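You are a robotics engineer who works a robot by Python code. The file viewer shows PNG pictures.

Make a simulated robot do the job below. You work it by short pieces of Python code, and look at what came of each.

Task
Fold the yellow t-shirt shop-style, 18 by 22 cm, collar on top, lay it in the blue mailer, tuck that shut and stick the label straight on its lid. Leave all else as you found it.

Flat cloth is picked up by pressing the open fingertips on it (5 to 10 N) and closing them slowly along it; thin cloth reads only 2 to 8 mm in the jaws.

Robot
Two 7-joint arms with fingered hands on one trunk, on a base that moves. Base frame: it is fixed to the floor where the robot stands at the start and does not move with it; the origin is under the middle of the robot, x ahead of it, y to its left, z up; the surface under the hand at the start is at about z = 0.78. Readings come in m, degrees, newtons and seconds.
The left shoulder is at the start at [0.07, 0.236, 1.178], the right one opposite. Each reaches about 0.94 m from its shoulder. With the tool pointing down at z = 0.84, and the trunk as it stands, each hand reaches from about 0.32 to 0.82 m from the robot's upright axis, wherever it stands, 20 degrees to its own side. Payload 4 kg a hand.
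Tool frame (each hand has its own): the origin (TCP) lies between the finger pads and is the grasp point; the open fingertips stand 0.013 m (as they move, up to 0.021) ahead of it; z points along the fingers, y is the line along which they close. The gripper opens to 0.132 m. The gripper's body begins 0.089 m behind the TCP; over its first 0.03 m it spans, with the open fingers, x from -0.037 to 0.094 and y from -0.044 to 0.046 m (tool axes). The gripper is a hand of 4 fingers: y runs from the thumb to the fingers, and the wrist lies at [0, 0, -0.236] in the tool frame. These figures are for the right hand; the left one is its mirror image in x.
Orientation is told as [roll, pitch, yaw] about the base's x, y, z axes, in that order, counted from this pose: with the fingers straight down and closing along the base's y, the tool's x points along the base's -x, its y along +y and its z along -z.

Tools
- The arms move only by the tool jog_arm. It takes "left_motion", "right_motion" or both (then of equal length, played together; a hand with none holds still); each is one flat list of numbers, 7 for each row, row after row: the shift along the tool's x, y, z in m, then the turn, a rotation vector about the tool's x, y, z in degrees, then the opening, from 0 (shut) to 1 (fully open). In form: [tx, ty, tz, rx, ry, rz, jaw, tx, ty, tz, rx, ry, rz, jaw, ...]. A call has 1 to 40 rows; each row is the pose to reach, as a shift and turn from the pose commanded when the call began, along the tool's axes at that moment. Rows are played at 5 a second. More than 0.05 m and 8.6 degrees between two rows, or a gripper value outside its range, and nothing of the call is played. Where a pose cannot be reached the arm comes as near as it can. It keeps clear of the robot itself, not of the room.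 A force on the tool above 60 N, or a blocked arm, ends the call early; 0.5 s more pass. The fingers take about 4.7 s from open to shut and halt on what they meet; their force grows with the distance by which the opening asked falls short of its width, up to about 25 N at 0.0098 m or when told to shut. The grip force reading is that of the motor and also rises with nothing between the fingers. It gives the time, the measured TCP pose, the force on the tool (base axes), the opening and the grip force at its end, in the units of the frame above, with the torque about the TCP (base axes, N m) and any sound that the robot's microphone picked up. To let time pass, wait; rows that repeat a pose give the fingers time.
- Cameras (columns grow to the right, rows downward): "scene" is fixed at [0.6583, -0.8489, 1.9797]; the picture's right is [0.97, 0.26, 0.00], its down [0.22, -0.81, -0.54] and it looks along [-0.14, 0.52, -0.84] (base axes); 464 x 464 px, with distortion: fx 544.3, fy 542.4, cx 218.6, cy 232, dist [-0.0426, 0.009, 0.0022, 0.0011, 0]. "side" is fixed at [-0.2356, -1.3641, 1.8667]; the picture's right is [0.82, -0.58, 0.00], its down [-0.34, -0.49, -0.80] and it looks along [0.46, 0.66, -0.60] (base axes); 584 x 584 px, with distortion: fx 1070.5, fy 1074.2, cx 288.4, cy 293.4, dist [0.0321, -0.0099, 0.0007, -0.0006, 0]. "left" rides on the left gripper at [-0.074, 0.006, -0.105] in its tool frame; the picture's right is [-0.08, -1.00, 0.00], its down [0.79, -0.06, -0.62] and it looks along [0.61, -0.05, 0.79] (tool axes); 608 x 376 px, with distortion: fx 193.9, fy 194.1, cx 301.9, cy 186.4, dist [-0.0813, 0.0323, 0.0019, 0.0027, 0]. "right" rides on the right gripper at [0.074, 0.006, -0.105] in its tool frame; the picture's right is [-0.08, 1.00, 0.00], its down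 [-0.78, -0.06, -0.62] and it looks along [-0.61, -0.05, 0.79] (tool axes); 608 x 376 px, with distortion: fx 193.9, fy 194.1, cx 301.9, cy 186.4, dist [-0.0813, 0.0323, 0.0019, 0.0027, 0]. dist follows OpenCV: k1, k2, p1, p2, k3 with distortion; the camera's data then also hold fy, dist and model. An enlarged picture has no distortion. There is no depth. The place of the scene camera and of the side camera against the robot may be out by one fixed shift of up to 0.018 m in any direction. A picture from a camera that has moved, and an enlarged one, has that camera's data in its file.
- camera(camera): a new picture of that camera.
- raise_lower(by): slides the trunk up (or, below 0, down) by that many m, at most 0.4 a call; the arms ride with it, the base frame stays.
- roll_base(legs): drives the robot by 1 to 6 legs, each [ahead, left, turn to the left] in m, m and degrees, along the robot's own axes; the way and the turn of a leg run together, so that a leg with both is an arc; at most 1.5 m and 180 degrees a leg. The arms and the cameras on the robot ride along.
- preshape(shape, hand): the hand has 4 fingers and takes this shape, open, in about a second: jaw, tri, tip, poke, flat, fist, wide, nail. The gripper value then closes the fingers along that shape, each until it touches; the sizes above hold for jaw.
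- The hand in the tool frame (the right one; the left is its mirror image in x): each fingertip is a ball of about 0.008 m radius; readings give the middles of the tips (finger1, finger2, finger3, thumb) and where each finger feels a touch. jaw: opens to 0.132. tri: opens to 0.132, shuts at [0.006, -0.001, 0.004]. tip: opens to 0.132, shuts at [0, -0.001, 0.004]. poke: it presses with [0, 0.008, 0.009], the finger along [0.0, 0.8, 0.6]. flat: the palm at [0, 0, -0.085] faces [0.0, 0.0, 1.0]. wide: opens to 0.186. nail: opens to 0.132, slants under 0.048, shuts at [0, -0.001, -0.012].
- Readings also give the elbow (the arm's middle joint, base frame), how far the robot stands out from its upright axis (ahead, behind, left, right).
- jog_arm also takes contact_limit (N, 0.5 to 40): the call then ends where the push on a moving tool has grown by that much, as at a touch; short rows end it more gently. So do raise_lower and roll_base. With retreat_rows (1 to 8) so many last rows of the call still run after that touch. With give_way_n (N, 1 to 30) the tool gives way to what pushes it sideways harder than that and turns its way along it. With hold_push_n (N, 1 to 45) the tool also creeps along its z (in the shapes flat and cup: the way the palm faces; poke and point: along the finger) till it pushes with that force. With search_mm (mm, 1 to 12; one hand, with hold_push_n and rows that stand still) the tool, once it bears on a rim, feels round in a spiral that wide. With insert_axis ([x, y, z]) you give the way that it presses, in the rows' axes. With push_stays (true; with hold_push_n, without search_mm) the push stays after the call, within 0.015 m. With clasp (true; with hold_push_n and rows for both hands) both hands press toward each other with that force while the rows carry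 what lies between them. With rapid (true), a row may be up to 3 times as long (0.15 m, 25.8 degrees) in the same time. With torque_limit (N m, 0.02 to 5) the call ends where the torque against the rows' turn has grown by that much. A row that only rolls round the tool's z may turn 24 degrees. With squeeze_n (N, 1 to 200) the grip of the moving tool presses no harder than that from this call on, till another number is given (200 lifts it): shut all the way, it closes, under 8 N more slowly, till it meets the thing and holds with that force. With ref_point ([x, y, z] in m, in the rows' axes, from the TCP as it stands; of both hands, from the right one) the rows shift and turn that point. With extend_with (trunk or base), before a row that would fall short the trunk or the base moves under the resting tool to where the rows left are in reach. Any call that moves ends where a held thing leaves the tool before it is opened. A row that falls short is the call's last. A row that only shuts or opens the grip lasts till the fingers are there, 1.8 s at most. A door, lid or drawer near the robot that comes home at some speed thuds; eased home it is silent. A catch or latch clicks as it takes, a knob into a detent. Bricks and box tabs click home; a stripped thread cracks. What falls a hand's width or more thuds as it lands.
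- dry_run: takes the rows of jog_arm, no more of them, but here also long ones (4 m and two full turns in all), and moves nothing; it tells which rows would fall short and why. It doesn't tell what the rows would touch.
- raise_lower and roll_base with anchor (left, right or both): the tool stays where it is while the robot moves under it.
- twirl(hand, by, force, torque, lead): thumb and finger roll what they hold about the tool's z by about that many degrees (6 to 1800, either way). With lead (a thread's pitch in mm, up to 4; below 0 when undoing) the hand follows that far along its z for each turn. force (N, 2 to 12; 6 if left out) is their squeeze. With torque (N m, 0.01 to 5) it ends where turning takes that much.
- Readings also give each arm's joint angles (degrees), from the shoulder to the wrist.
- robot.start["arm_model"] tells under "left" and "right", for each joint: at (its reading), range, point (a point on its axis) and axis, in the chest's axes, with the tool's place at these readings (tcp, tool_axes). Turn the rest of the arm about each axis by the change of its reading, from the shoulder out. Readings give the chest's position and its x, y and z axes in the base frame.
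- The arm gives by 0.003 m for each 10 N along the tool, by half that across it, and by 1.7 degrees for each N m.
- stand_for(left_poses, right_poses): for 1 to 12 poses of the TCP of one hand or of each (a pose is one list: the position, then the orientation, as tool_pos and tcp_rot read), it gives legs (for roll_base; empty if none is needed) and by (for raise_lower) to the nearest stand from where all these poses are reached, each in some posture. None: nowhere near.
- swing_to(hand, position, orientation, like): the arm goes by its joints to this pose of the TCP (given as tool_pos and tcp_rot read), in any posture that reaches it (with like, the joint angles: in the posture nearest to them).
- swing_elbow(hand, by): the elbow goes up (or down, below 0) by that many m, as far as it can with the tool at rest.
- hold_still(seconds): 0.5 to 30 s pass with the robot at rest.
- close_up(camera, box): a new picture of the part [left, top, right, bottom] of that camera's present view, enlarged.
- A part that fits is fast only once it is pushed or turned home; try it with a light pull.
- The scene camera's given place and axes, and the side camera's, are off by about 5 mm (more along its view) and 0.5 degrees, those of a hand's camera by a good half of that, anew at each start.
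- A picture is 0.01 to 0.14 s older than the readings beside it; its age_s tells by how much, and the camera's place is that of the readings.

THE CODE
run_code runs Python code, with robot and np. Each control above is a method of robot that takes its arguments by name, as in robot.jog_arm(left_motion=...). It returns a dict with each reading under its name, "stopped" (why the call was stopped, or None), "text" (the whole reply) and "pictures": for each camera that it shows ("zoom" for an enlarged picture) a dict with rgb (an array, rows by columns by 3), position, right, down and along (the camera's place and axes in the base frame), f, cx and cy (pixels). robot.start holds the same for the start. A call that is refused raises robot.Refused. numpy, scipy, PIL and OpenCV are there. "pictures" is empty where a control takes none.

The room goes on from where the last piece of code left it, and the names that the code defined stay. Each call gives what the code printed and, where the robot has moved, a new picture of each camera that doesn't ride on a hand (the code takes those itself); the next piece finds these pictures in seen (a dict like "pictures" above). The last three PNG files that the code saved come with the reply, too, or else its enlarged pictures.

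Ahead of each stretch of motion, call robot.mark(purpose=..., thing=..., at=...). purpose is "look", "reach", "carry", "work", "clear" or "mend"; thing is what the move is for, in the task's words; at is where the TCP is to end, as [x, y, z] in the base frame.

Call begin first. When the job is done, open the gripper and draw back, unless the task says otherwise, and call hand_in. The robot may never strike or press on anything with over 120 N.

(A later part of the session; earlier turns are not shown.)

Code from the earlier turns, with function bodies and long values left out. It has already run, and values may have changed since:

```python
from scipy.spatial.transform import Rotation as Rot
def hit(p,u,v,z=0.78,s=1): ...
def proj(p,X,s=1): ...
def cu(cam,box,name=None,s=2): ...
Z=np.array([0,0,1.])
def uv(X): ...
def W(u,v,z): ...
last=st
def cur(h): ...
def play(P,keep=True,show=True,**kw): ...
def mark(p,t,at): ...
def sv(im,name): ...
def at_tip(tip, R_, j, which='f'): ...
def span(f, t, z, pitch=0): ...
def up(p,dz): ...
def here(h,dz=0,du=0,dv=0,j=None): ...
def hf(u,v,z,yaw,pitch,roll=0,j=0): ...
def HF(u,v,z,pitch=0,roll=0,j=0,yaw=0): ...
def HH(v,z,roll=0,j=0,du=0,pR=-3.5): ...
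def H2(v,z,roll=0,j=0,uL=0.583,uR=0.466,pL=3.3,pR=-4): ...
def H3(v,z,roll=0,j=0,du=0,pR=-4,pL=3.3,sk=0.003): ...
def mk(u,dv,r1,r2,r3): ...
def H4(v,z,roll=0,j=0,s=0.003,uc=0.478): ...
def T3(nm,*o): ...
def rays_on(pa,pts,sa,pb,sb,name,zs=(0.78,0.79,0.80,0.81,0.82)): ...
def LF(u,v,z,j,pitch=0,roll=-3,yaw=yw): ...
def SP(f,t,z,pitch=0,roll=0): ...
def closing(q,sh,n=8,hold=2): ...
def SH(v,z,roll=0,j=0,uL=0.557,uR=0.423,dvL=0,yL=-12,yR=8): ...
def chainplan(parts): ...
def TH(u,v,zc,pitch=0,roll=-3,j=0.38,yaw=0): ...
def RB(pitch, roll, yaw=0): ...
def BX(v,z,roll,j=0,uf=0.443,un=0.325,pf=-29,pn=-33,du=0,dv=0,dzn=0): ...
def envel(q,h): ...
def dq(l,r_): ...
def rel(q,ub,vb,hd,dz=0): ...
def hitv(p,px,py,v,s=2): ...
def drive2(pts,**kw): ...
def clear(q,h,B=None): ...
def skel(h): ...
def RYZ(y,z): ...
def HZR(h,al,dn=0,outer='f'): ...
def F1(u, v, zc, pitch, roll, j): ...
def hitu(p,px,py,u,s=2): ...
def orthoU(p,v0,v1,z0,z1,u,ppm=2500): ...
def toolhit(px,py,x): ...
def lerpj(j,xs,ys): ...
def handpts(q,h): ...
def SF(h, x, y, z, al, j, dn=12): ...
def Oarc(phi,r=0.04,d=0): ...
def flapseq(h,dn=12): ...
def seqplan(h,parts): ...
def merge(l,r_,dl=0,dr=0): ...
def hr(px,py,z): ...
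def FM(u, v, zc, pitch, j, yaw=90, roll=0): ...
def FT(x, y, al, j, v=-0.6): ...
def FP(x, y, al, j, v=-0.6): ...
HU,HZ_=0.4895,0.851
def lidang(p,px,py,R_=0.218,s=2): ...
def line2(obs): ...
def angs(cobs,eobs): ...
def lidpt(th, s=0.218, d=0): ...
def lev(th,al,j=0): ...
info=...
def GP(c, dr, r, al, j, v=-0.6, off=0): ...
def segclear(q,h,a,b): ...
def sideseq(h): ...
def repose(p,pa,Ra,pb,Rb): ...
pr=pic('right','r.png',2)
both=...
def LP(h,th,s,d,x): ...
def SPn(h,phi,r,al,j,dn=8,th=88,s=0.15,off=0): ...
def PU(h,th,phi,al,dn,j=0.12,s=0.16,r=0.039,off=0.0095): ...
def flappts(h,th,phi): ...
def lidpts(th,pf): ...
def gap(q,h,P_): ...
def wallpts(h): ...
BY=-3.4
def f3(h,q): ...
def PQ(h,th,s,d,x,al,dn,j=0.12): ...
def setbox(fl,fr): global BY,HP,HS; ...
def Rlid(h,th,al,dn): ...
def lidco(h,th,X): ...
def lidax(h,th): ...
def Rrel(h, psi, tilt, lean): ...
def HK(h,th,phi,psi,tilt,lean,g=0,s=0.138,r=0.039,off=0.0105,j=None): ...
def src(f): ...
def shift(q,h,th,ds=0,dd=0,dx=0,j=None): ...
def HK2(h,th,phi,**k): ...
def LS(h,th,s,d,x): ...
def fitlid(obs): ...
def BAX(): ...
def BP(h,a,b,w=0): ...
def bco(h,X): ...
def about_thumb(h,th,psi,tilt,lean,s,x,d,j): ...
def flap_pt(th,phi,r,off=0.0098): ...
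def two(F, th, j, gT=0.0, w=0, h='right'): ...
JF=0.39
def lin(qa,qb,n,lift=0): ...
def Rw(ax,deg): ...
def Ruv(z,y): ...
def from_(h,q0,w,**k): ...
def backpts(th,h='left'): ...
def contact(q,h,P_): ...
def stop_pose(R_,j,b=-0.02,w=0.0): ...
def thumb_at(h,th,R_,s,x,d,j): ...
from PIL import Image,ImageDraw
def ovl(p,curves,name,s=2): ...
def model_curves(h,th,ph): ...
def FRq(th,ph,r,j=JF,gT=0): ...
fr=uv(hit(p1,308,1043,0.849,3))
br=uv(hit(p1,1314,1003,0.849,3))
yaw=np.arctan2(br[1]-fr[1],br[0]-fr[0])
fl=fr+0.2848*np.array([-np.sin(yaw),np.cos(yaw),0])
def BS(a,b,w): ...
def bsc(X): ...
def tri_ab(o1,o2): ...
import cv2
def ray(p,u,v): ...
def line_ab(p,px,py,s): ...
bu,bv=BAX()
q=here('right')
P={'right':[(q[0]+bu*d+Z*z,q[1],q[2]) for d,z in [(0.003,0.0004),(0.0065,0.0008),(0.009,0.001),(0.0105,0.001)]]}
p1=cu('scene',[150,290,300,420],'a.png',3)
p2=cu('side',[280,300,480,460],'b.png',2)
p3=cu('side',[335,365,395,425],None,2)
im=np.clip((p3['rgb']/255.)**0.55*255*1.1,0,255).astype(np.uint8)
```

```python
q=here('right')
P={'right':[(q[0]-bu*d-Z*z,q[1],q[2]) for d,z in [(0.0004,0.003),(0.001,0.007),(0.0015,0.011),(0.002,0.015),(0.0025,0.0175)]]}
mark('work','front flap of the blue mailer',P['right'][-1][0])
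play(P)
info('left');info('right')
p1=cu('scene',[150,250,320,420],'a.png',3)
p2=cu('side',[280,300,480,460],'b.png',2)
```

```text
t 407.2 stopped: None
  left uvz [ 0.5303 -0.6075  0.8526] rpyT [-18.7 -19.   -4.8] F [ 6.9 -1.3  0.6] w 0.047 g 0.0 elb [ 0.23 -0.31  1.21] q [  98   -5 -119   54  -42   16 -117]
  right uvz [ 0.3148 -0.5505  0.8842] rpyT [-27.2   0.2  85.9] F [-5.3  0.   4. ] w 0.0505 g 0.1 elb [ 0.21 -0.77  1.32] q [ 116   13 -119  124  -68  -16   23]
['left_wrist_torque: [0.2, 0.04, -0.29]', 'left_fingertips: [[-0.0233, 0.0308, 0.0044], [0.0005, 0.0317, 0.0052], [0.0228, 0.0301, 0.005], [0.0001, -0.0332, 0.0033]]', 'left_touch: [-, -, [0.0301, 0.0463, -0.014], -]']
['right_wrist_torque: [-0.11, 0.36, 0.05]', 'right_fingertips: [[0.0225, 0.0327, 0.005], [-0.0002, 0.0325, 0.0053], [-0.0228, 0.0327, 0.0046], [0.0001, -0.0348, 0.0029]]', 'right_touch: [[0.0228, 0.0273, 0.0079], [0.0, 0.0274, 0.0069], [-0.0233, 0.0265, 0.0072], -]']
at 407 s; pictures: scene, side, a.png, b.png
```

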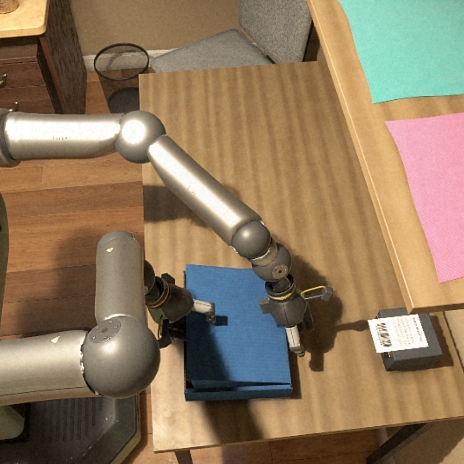

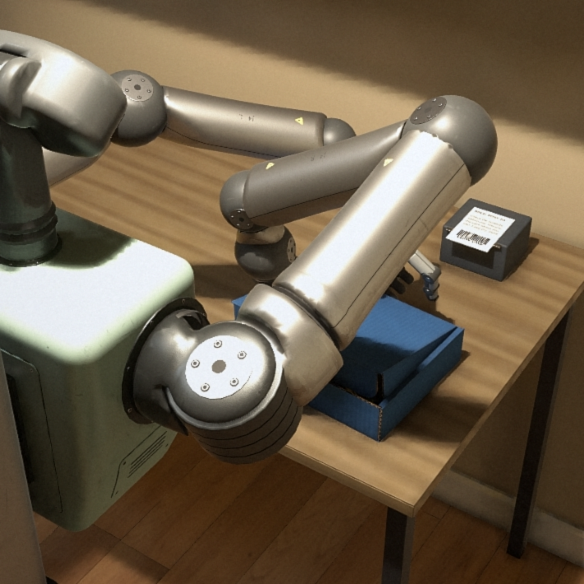

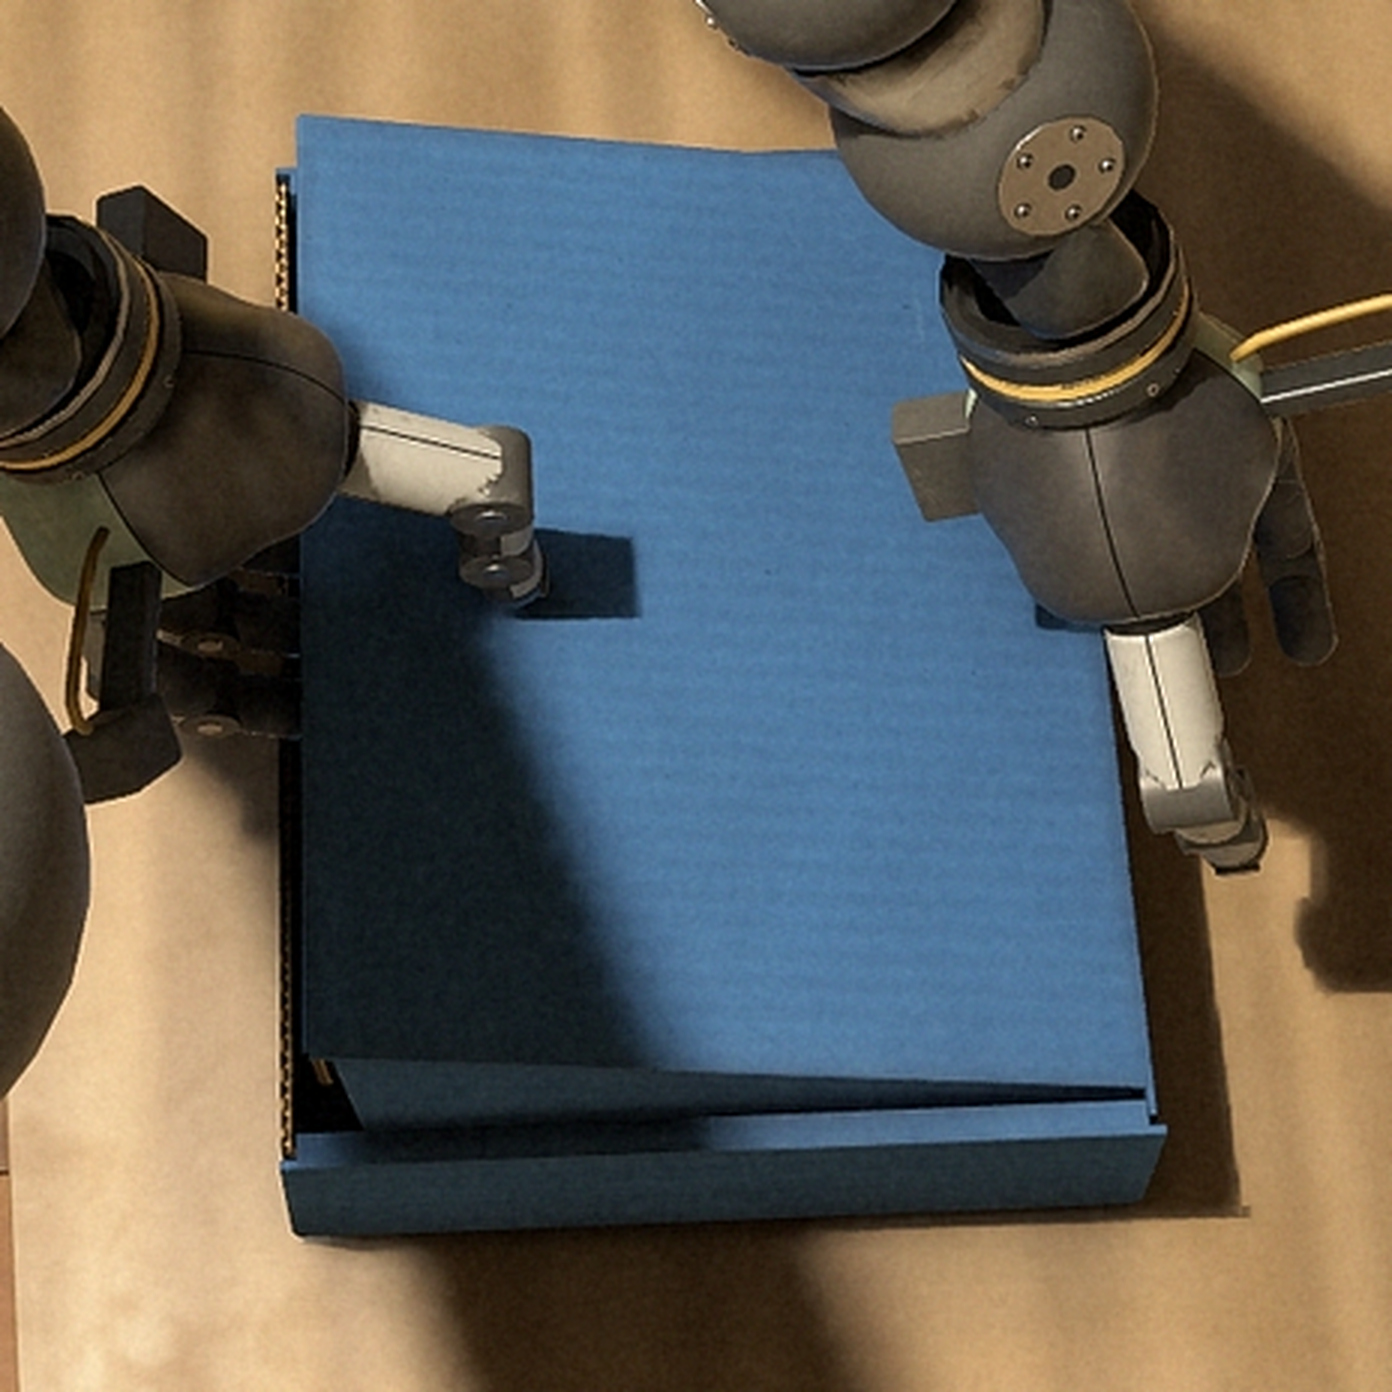

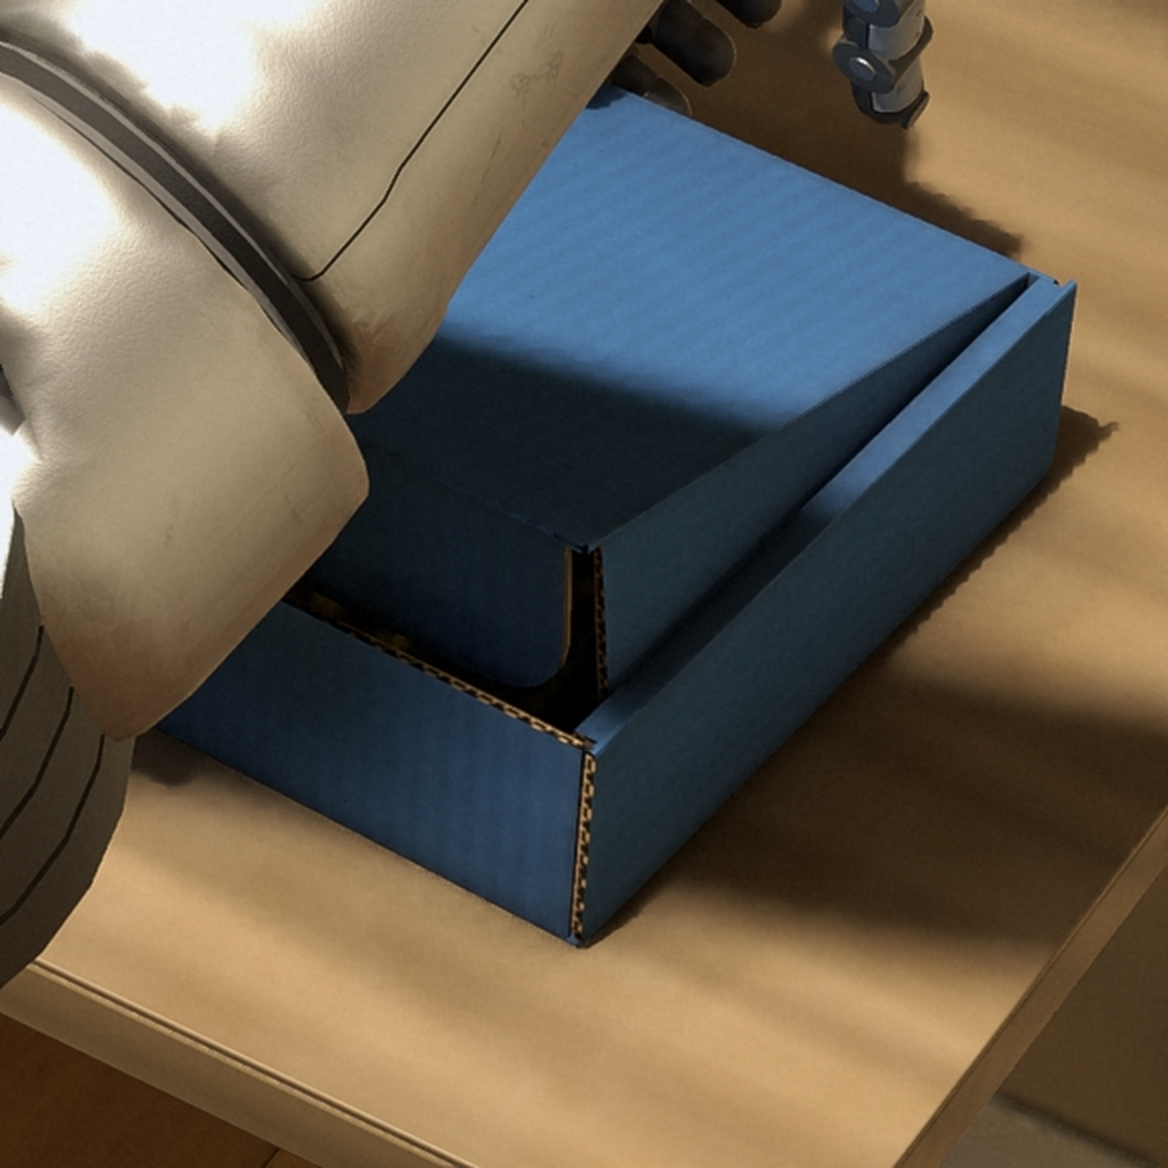

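```python
fr=uv(hit(p1,281,1162,0.849,3)); br=uv(hit(p1,1167,1125,0.849,3)); fl=uv(hit(p1,276,170,0.849,3))
print(fl,fr,br); setbox(fl,fr); print(BY,HS); bu,bv=BAX()
print('wall',tri_ab((p1,281,1162,3),(p2,593,752,2))[0])
cr=tri_ab((p1,309,1056,3),(p2,588,549,2))[0]; print('crease',cr,np.degrees(np.arctan2(cr[1],cr[0])))
A,B=line_ab(p2,440,657,2)
ts=np.linspace(1.3,2.0,7001); Pp=A[None]+ts[:,None]*B[None]; e=np.abs(np.linalg.norm(Pp[:,:2]-cr,axis=1)-0.0553); 
for i in np.where((e[1:-1]<e[:-2])&(e[1:-1]<e[2:]))[0]+1: print('tip cand',Pp[i])
q=cur('right'); print('finger',bco('right',q[0]+q[1]@np.array([0,0.0327,0.005])),'thumb',bco('right',q[0]+q[1]@np.array([0,-0.0348,0.003])))
```

```text
[ 0.2953 -0.4022  0.849 ] [ 0.277  -0.6863  0.849 ] [ 0.5015 -0.7003  0.849 ]
-3.6928377699016584 {'left': array([ 0.5144, -0.4277]), 'right': array([ 0.4976, -0.6881])}
-3.6928377699016584 {'left': array([ 0.5144, -0.4277]), 'right': array([ 0.4976, -0.6881])}
wall [ 0.2203 -0.002 ]
crease [0.2106 0.0485] 12.977347647192733
tip cand [ 0.2658  0.052  -0.1282]
tip cand [ 0.2105 -0.0068 -0.0934]
finger [0.2195 0.0138 0.0011] thumb [0.1604 0.0464 0.0008]
at 407 s; pictures: none, as the robot has not moved
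```

```python
def twoT(F,T,w=0.001):
    F=np.array(F);T=np.array(T);L=np.linalg.norm(F-T); j=(L-0.018)/0.132
    bu,bv=BAX(); y=BP('right',*F,w)-BP('right',*T,w); y/=np.linalg.norm(y)
    x=-bv; R_=np.stack([x,y,np.cross(x,y)],1)@Rot.from_rotvec([-np.arctan2(0.001,L),0,0]).as_matrix()
    return (BP('right',*F,w)-R_@np.array([0,0.008+0.066*j,0.005]),R_,j)
qc=here('right'); F0=bco('right',qc[0]+qc[1]@[0,0.008+0.066*JF,0.005]); T0=bco('right',qc[0]+qc[1]@[0,-0.010-0.066*JF,0.004]); print(F0,T0)
rows=[((F0[0]+0.0005,0.0100),(None,0.0415)),((F0[0]+0.0015,0.0095),(None,0.038))]
out=[]
for F,(ta,tb) in rows:
    L=0.018+0.132*JF; ta=F[0]-np.sqrt(L*L-(F[1]-tb)**2); out.append(twoT(F,(ta,tb)))
for F,T in [((0.2255,0.010),(0.158,0.0355)),((0.231,0.0095),(0.159,0.0325)),((0.2365,0.007),(0.160,0.0285)),((0.2395,0.002),(0.161,0.024)),((0.2405,-0.003),(0.162,0.019)),((0.241,-0.008),(0.1625,0.014)),((0.241,-0.011),(0.1625,0.011)),((0.241,-0.013),(0.1625,0.009))]:
    out.append(twoT(F,T))
print([round(o[2],3) for o in out]); print([np.round(uv(o[0]),4) for o in out[:3]],uv(qc[0]))
r_=dq([here('left')]*len(out),out); print(r_)
if r_=='ok':
    mark('work','lid of the blue mailer',out[-1][0])
    play({'right':out})
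    info('left');info('right')
    p1=cu('scene',[150,250,320,420],'a.png',3)
    p2=cu('side',[280,300,480,460],'b.png',2)
    both()
```

```text
[ 0.218   0.0118 -0.0003] [ 0.157   0.045  -0.0008]
[np.float64(0.39), np.float64(0.39), np.float64(0.41), np.float64(0.436), np.float64(0.466), np.float64(0.481), np.float64(0.481), np.float64(0.481), np.float64(0.481), np.float64(0.481)]
[array([ 0.3171, -0.5507,  0.8804]), array([ 0.317 , -0.5506,  0.8785]), array([ 0.3133, -0.5504,  0.8776])] [ 0.317  -0.5522  0.8829]
ok
t 409.8 stopped: None
  left uvz [ 0.5275 -0.6082  0.8522] rpyT [-18.7 -18.6  -4.4] F [ 1.7 -0.9  0.9] w 0.047 g 0.1 elb [ 0.23 -0.31  1.21] q [  98   -5 -119   55  -43   16 -117]
  right uvz [ 0.3046 -0.5488  0.8549] rpyT [-15.3  -0.1  86.2] F [1.1 0.1 4.2] w 0.0645 g 0.1 elb [ 0.22 -0.79  1.29] q [ 112   16 -118  118  -65   -6   13]
['left_wrist_torque: [0.18, 0.11, -0.05]', 'left_fingertips: [[-0.0233, 0.0308, 0.0044], [0.0005, 0.0317, 0.0052], [0.0228, 0.0301, 0.005], [0.0001, -0.0332, 0.0033]]', 'left_touch: [-, -, [0.0308, 0.0463, -0.0155], -]']
['right_wrist_torque: [0.01, -0.03, 0.03]', 'right_fingertips: [[0.0226, 0.0391, 0.0054], [0.0003, 0.04, 0.0055], [-0.0232, 0.0397, 0.0051], [-0.0002, -0.0426, 0.0027]]', 'right_touch: [-, -, -, [-0.0004, -0.0422, 0.0116]]']
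at 410 s; pictures: scene, side, a.png, b.png, h.png
```

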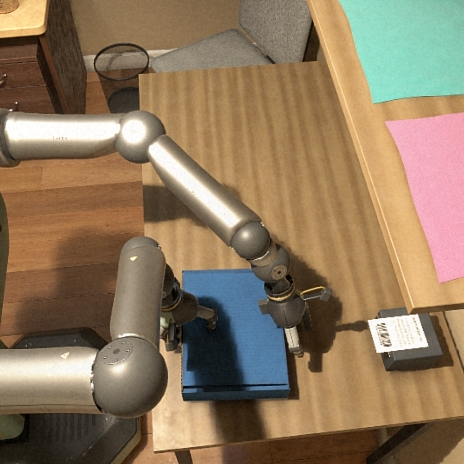

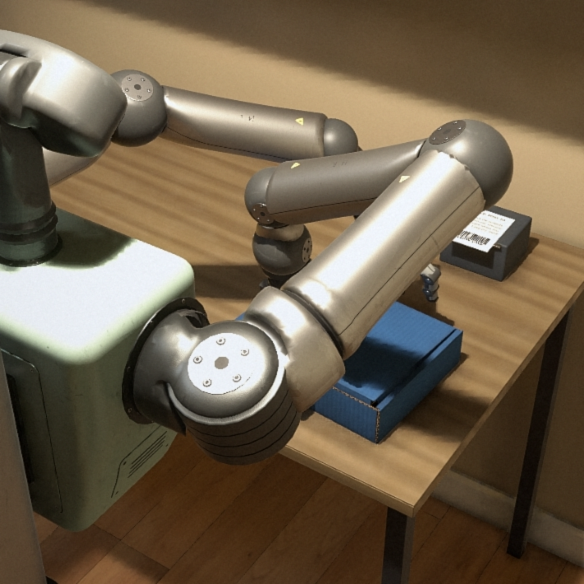

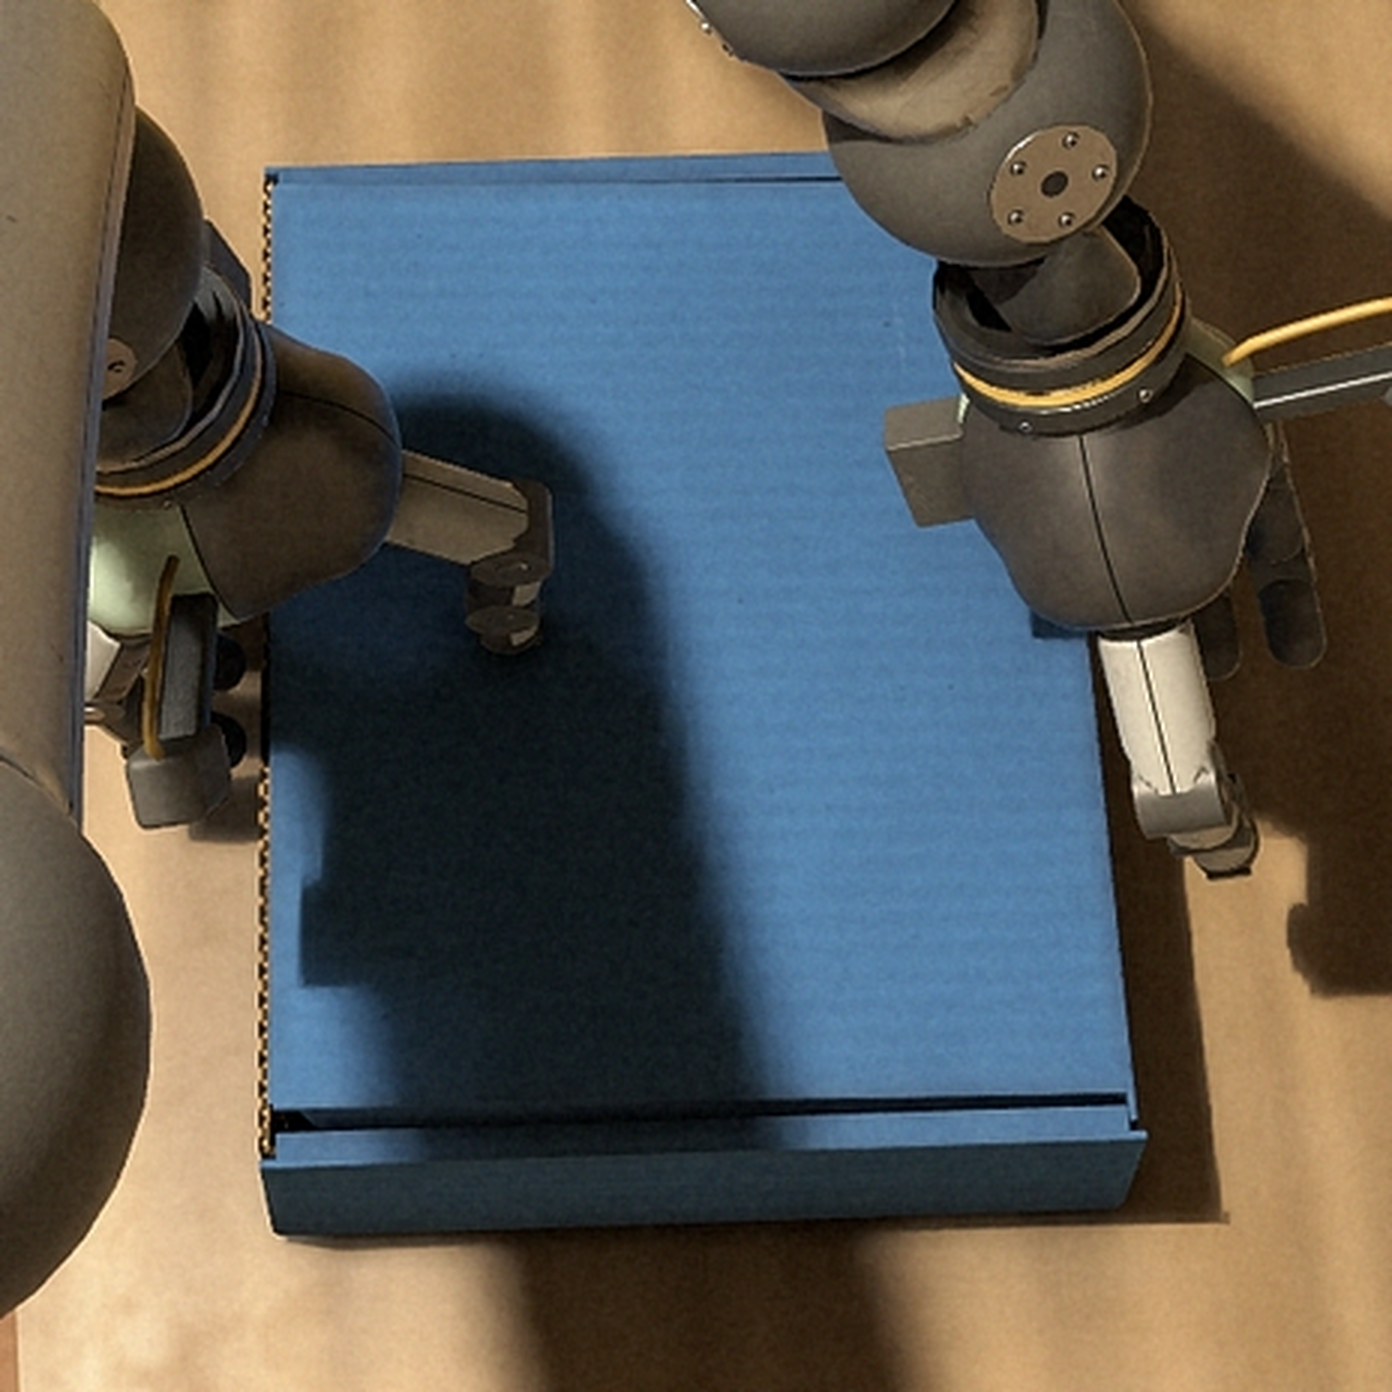

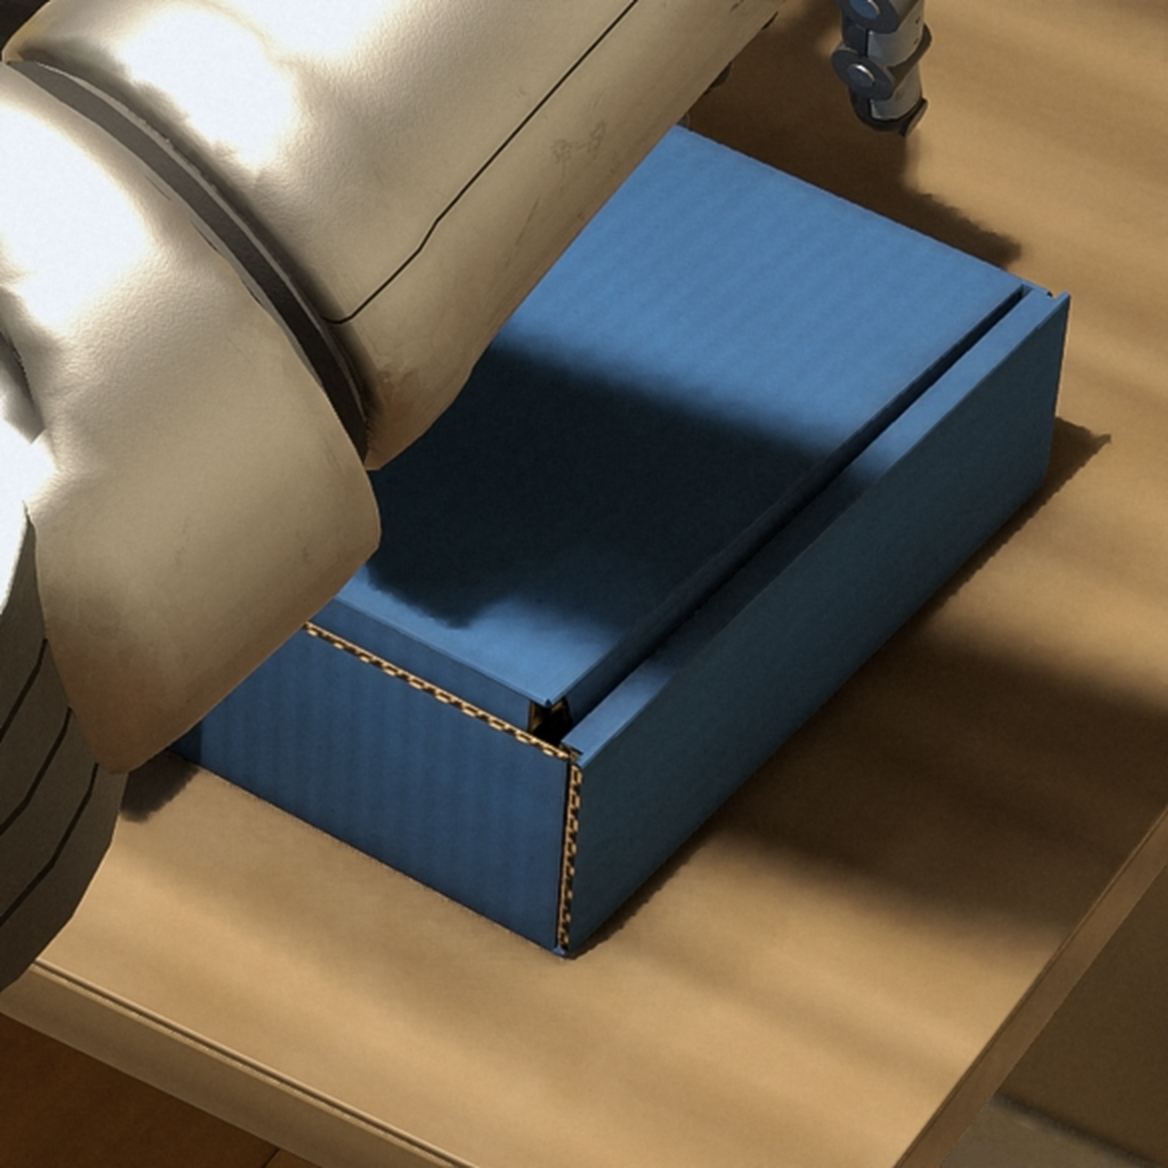

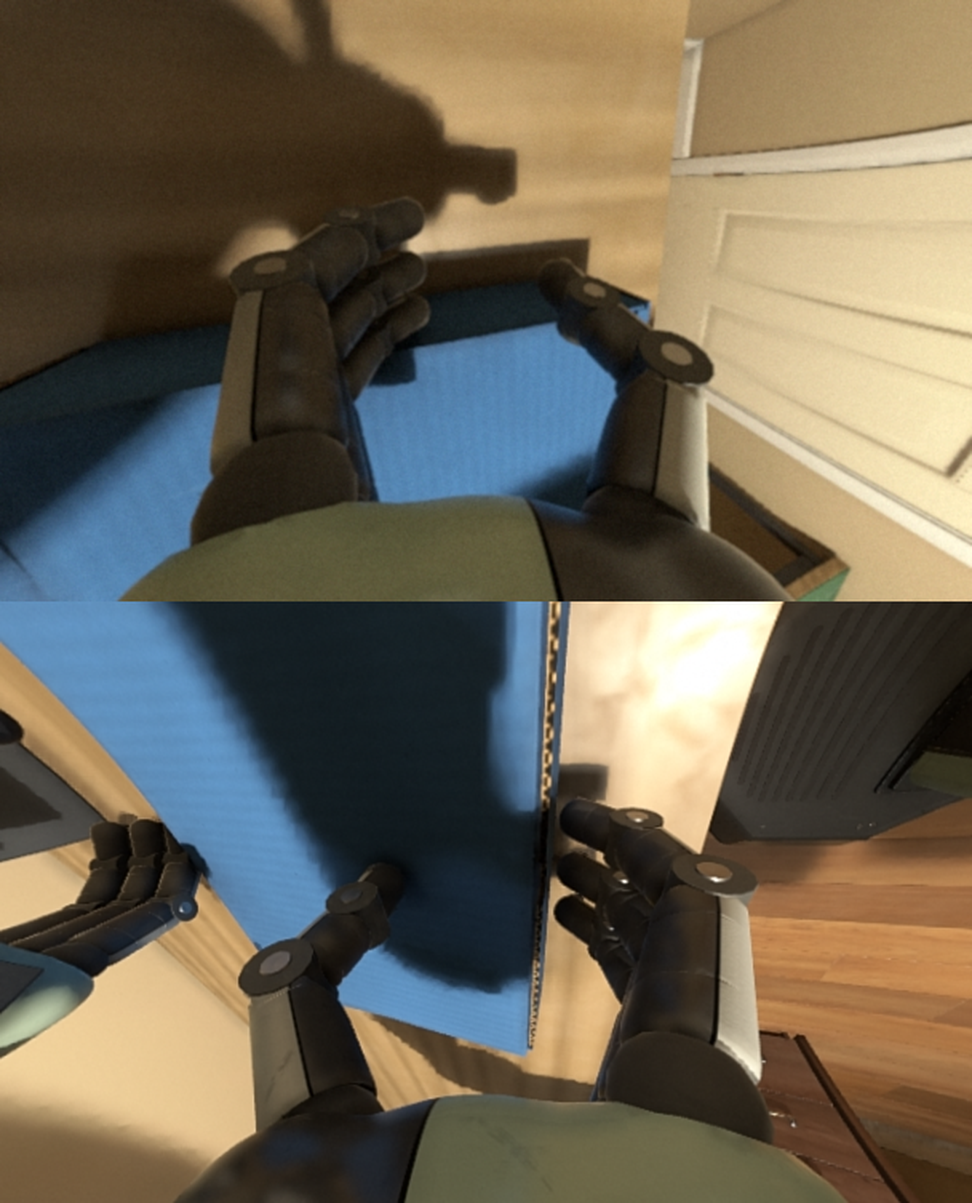

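```python
fr=uv(hit(p1,260,1161,0.849,3)); br=uv(hit(p1,1147,1131,0.849,3)); fl=uv(hit(p1,265,168,0.849,3))
print(fl,fr,br); setbox(fl,fr); bu,bv=BAX()
print('wall',tri_ab((p1,260,1161,3),(p2,579,763,2))[0])
print('crease',tri_ab((p1,273,1108,3),(p2,547,700,2)))
print('hinge',tri_ab((p1,1130,1093,3),(p2,1022,285,2)))
print('back wall',tri_ab((p1,1147,1131,3),(p2,1070,294,2)))
q=cur('right'); print('finger',bco('right',q[0]+q[1]@np.array([0,0.040,0.005])),'thumb',bco('right',q[0]+q[1]@np.array([0,-0.0426,0.003])))
```

```text
[ 0.2922 -0.4012  0.849 ] [ 0.2717 -0.6855  0.849 ] [ 0.4962 -0.7013  0.849 ]
-4.124999036933092 {'left': array([ 0.5111, -0.4285]), 'right': array([ 0.4924, -0.6888])}
wall [ 0.2203 -0.0018]
crease (array([0.2165, 0.0084]), np.float64(-0.13275112021416136), np.float64(-0.13137031390929466))
hinge (array([-0.0015, -0.003 ]), np.float64(-0.13249160604391286), np.float64(-0.13234884777624556))
back wall (array([-0.0047, -0.0019]), np.float64(-0.14264243889932648), np.float64(-0.14462016081487628))
finger [ 0.2361 -0.0115  0.0014] thumb [0.1569 0.0122 0.0018]
at 410 s; pictures: none, as the robot has not moved
```

```python
q=here('right')
P={'right':[(q[0]-Z*z,q[1],q[2]) for z in (0.003,0.006,0.0088)]}
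mark('work','lid of the blue mailer',P['right'][-1][0])
play(P,contact_limit=10)
info('right'); print([l for l in last['text'].split('\n') if 'sound' in l or 'click' in l])
p1=cu('scene',[150,250,320,420],'a.png',3)
p2=cu('side',[280,300,480,460],'b.png',2)
```

```text
t 410.8 stopped: None
  left uvz [ 0.5271 -0.6082  0.8523] rpyT [-18.7 -18.6  -4.3] F [ 0.5 -1.   0.7] w 0.0467 g 0.1 elb [ 0.23 -0.31  1.21] q [  98   -5 -119   55  -43   16 -117]
  right uvz [ 0.3043 -0.5481  0.8464] rpyT [-15.4  -0.1  86.2] F [ 0.7 -0.3  5.2] w 0.0624 g 0.1 elb [ 0.22 -0.79  1.29] q [ 111   15 -119  118  -64   -7   13]
['right_wrist_torque: [0.03, -0.11, 0.02]', 'right_fingertips: [[0.0226, 0.0391, 0.0054], [0.0003, 0.04, 0.0055], [-0.0232, 0.0397, 0.0051], [0.0001, -0.0401, 0.0032]]', 'right_touch: [-, -, -, [-0.0019, -0.0443, 0.0146]]']
[]
at 411 s; pictures: scene, side, a.png, b.png
```

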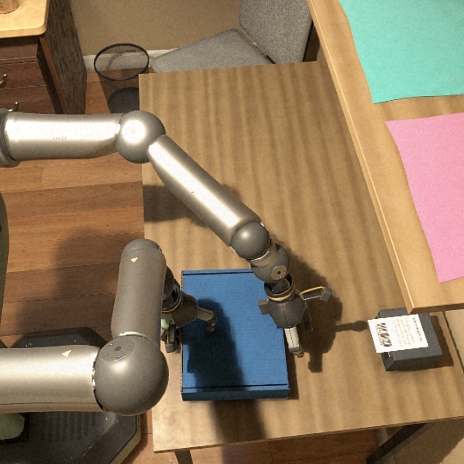

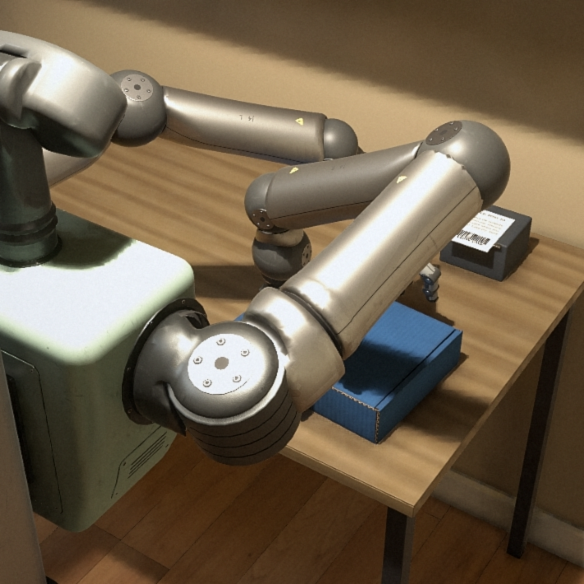

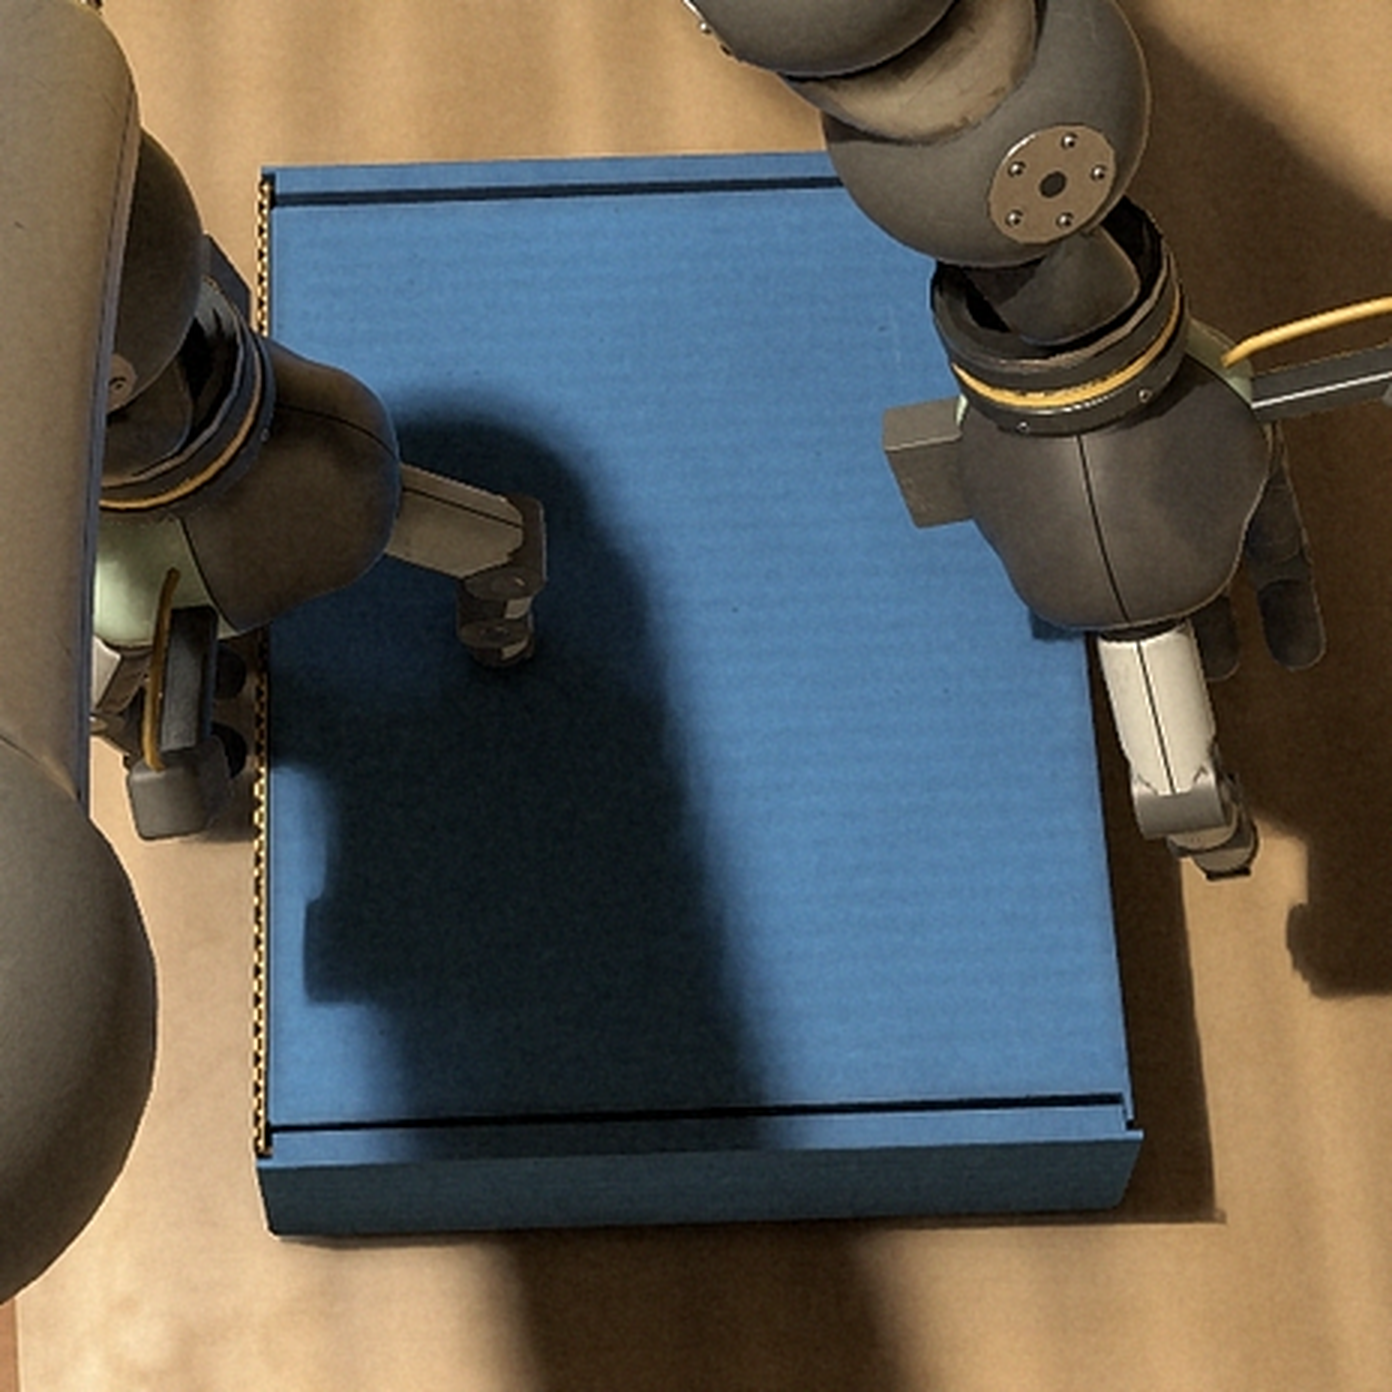

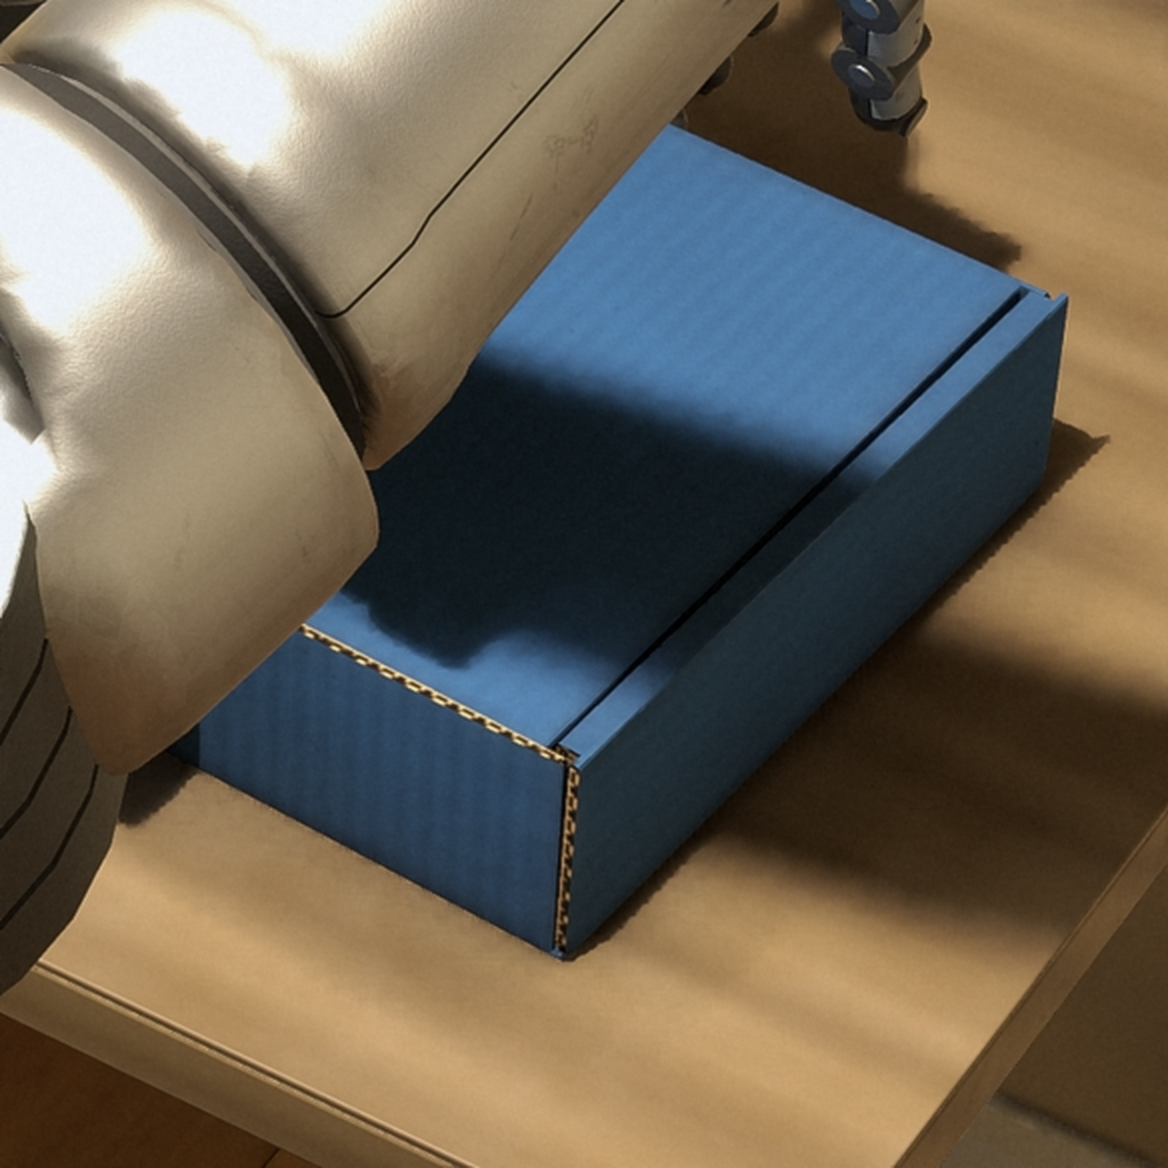

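```python
fr=uv(hit(p1,257,1161,0.849,3)); br=uv(hit(p1,1143,1131,0.849,3)); fl=uv(hit(p1,262,167,0.849,3)); setbox(fl,fr); bu,bv=BAX()
pa=cu('scene',[355,300,450,380],'a.png',3)
pb=cu('side',[430,190,540,290],'b.png',2)
```

```text
-4.103871235280622 {'left': array([ 0.5103, -0.4282]), 'right': array([ 0.4916, -0.6885])}
at 411 s; pictures: a.png, b.png
```

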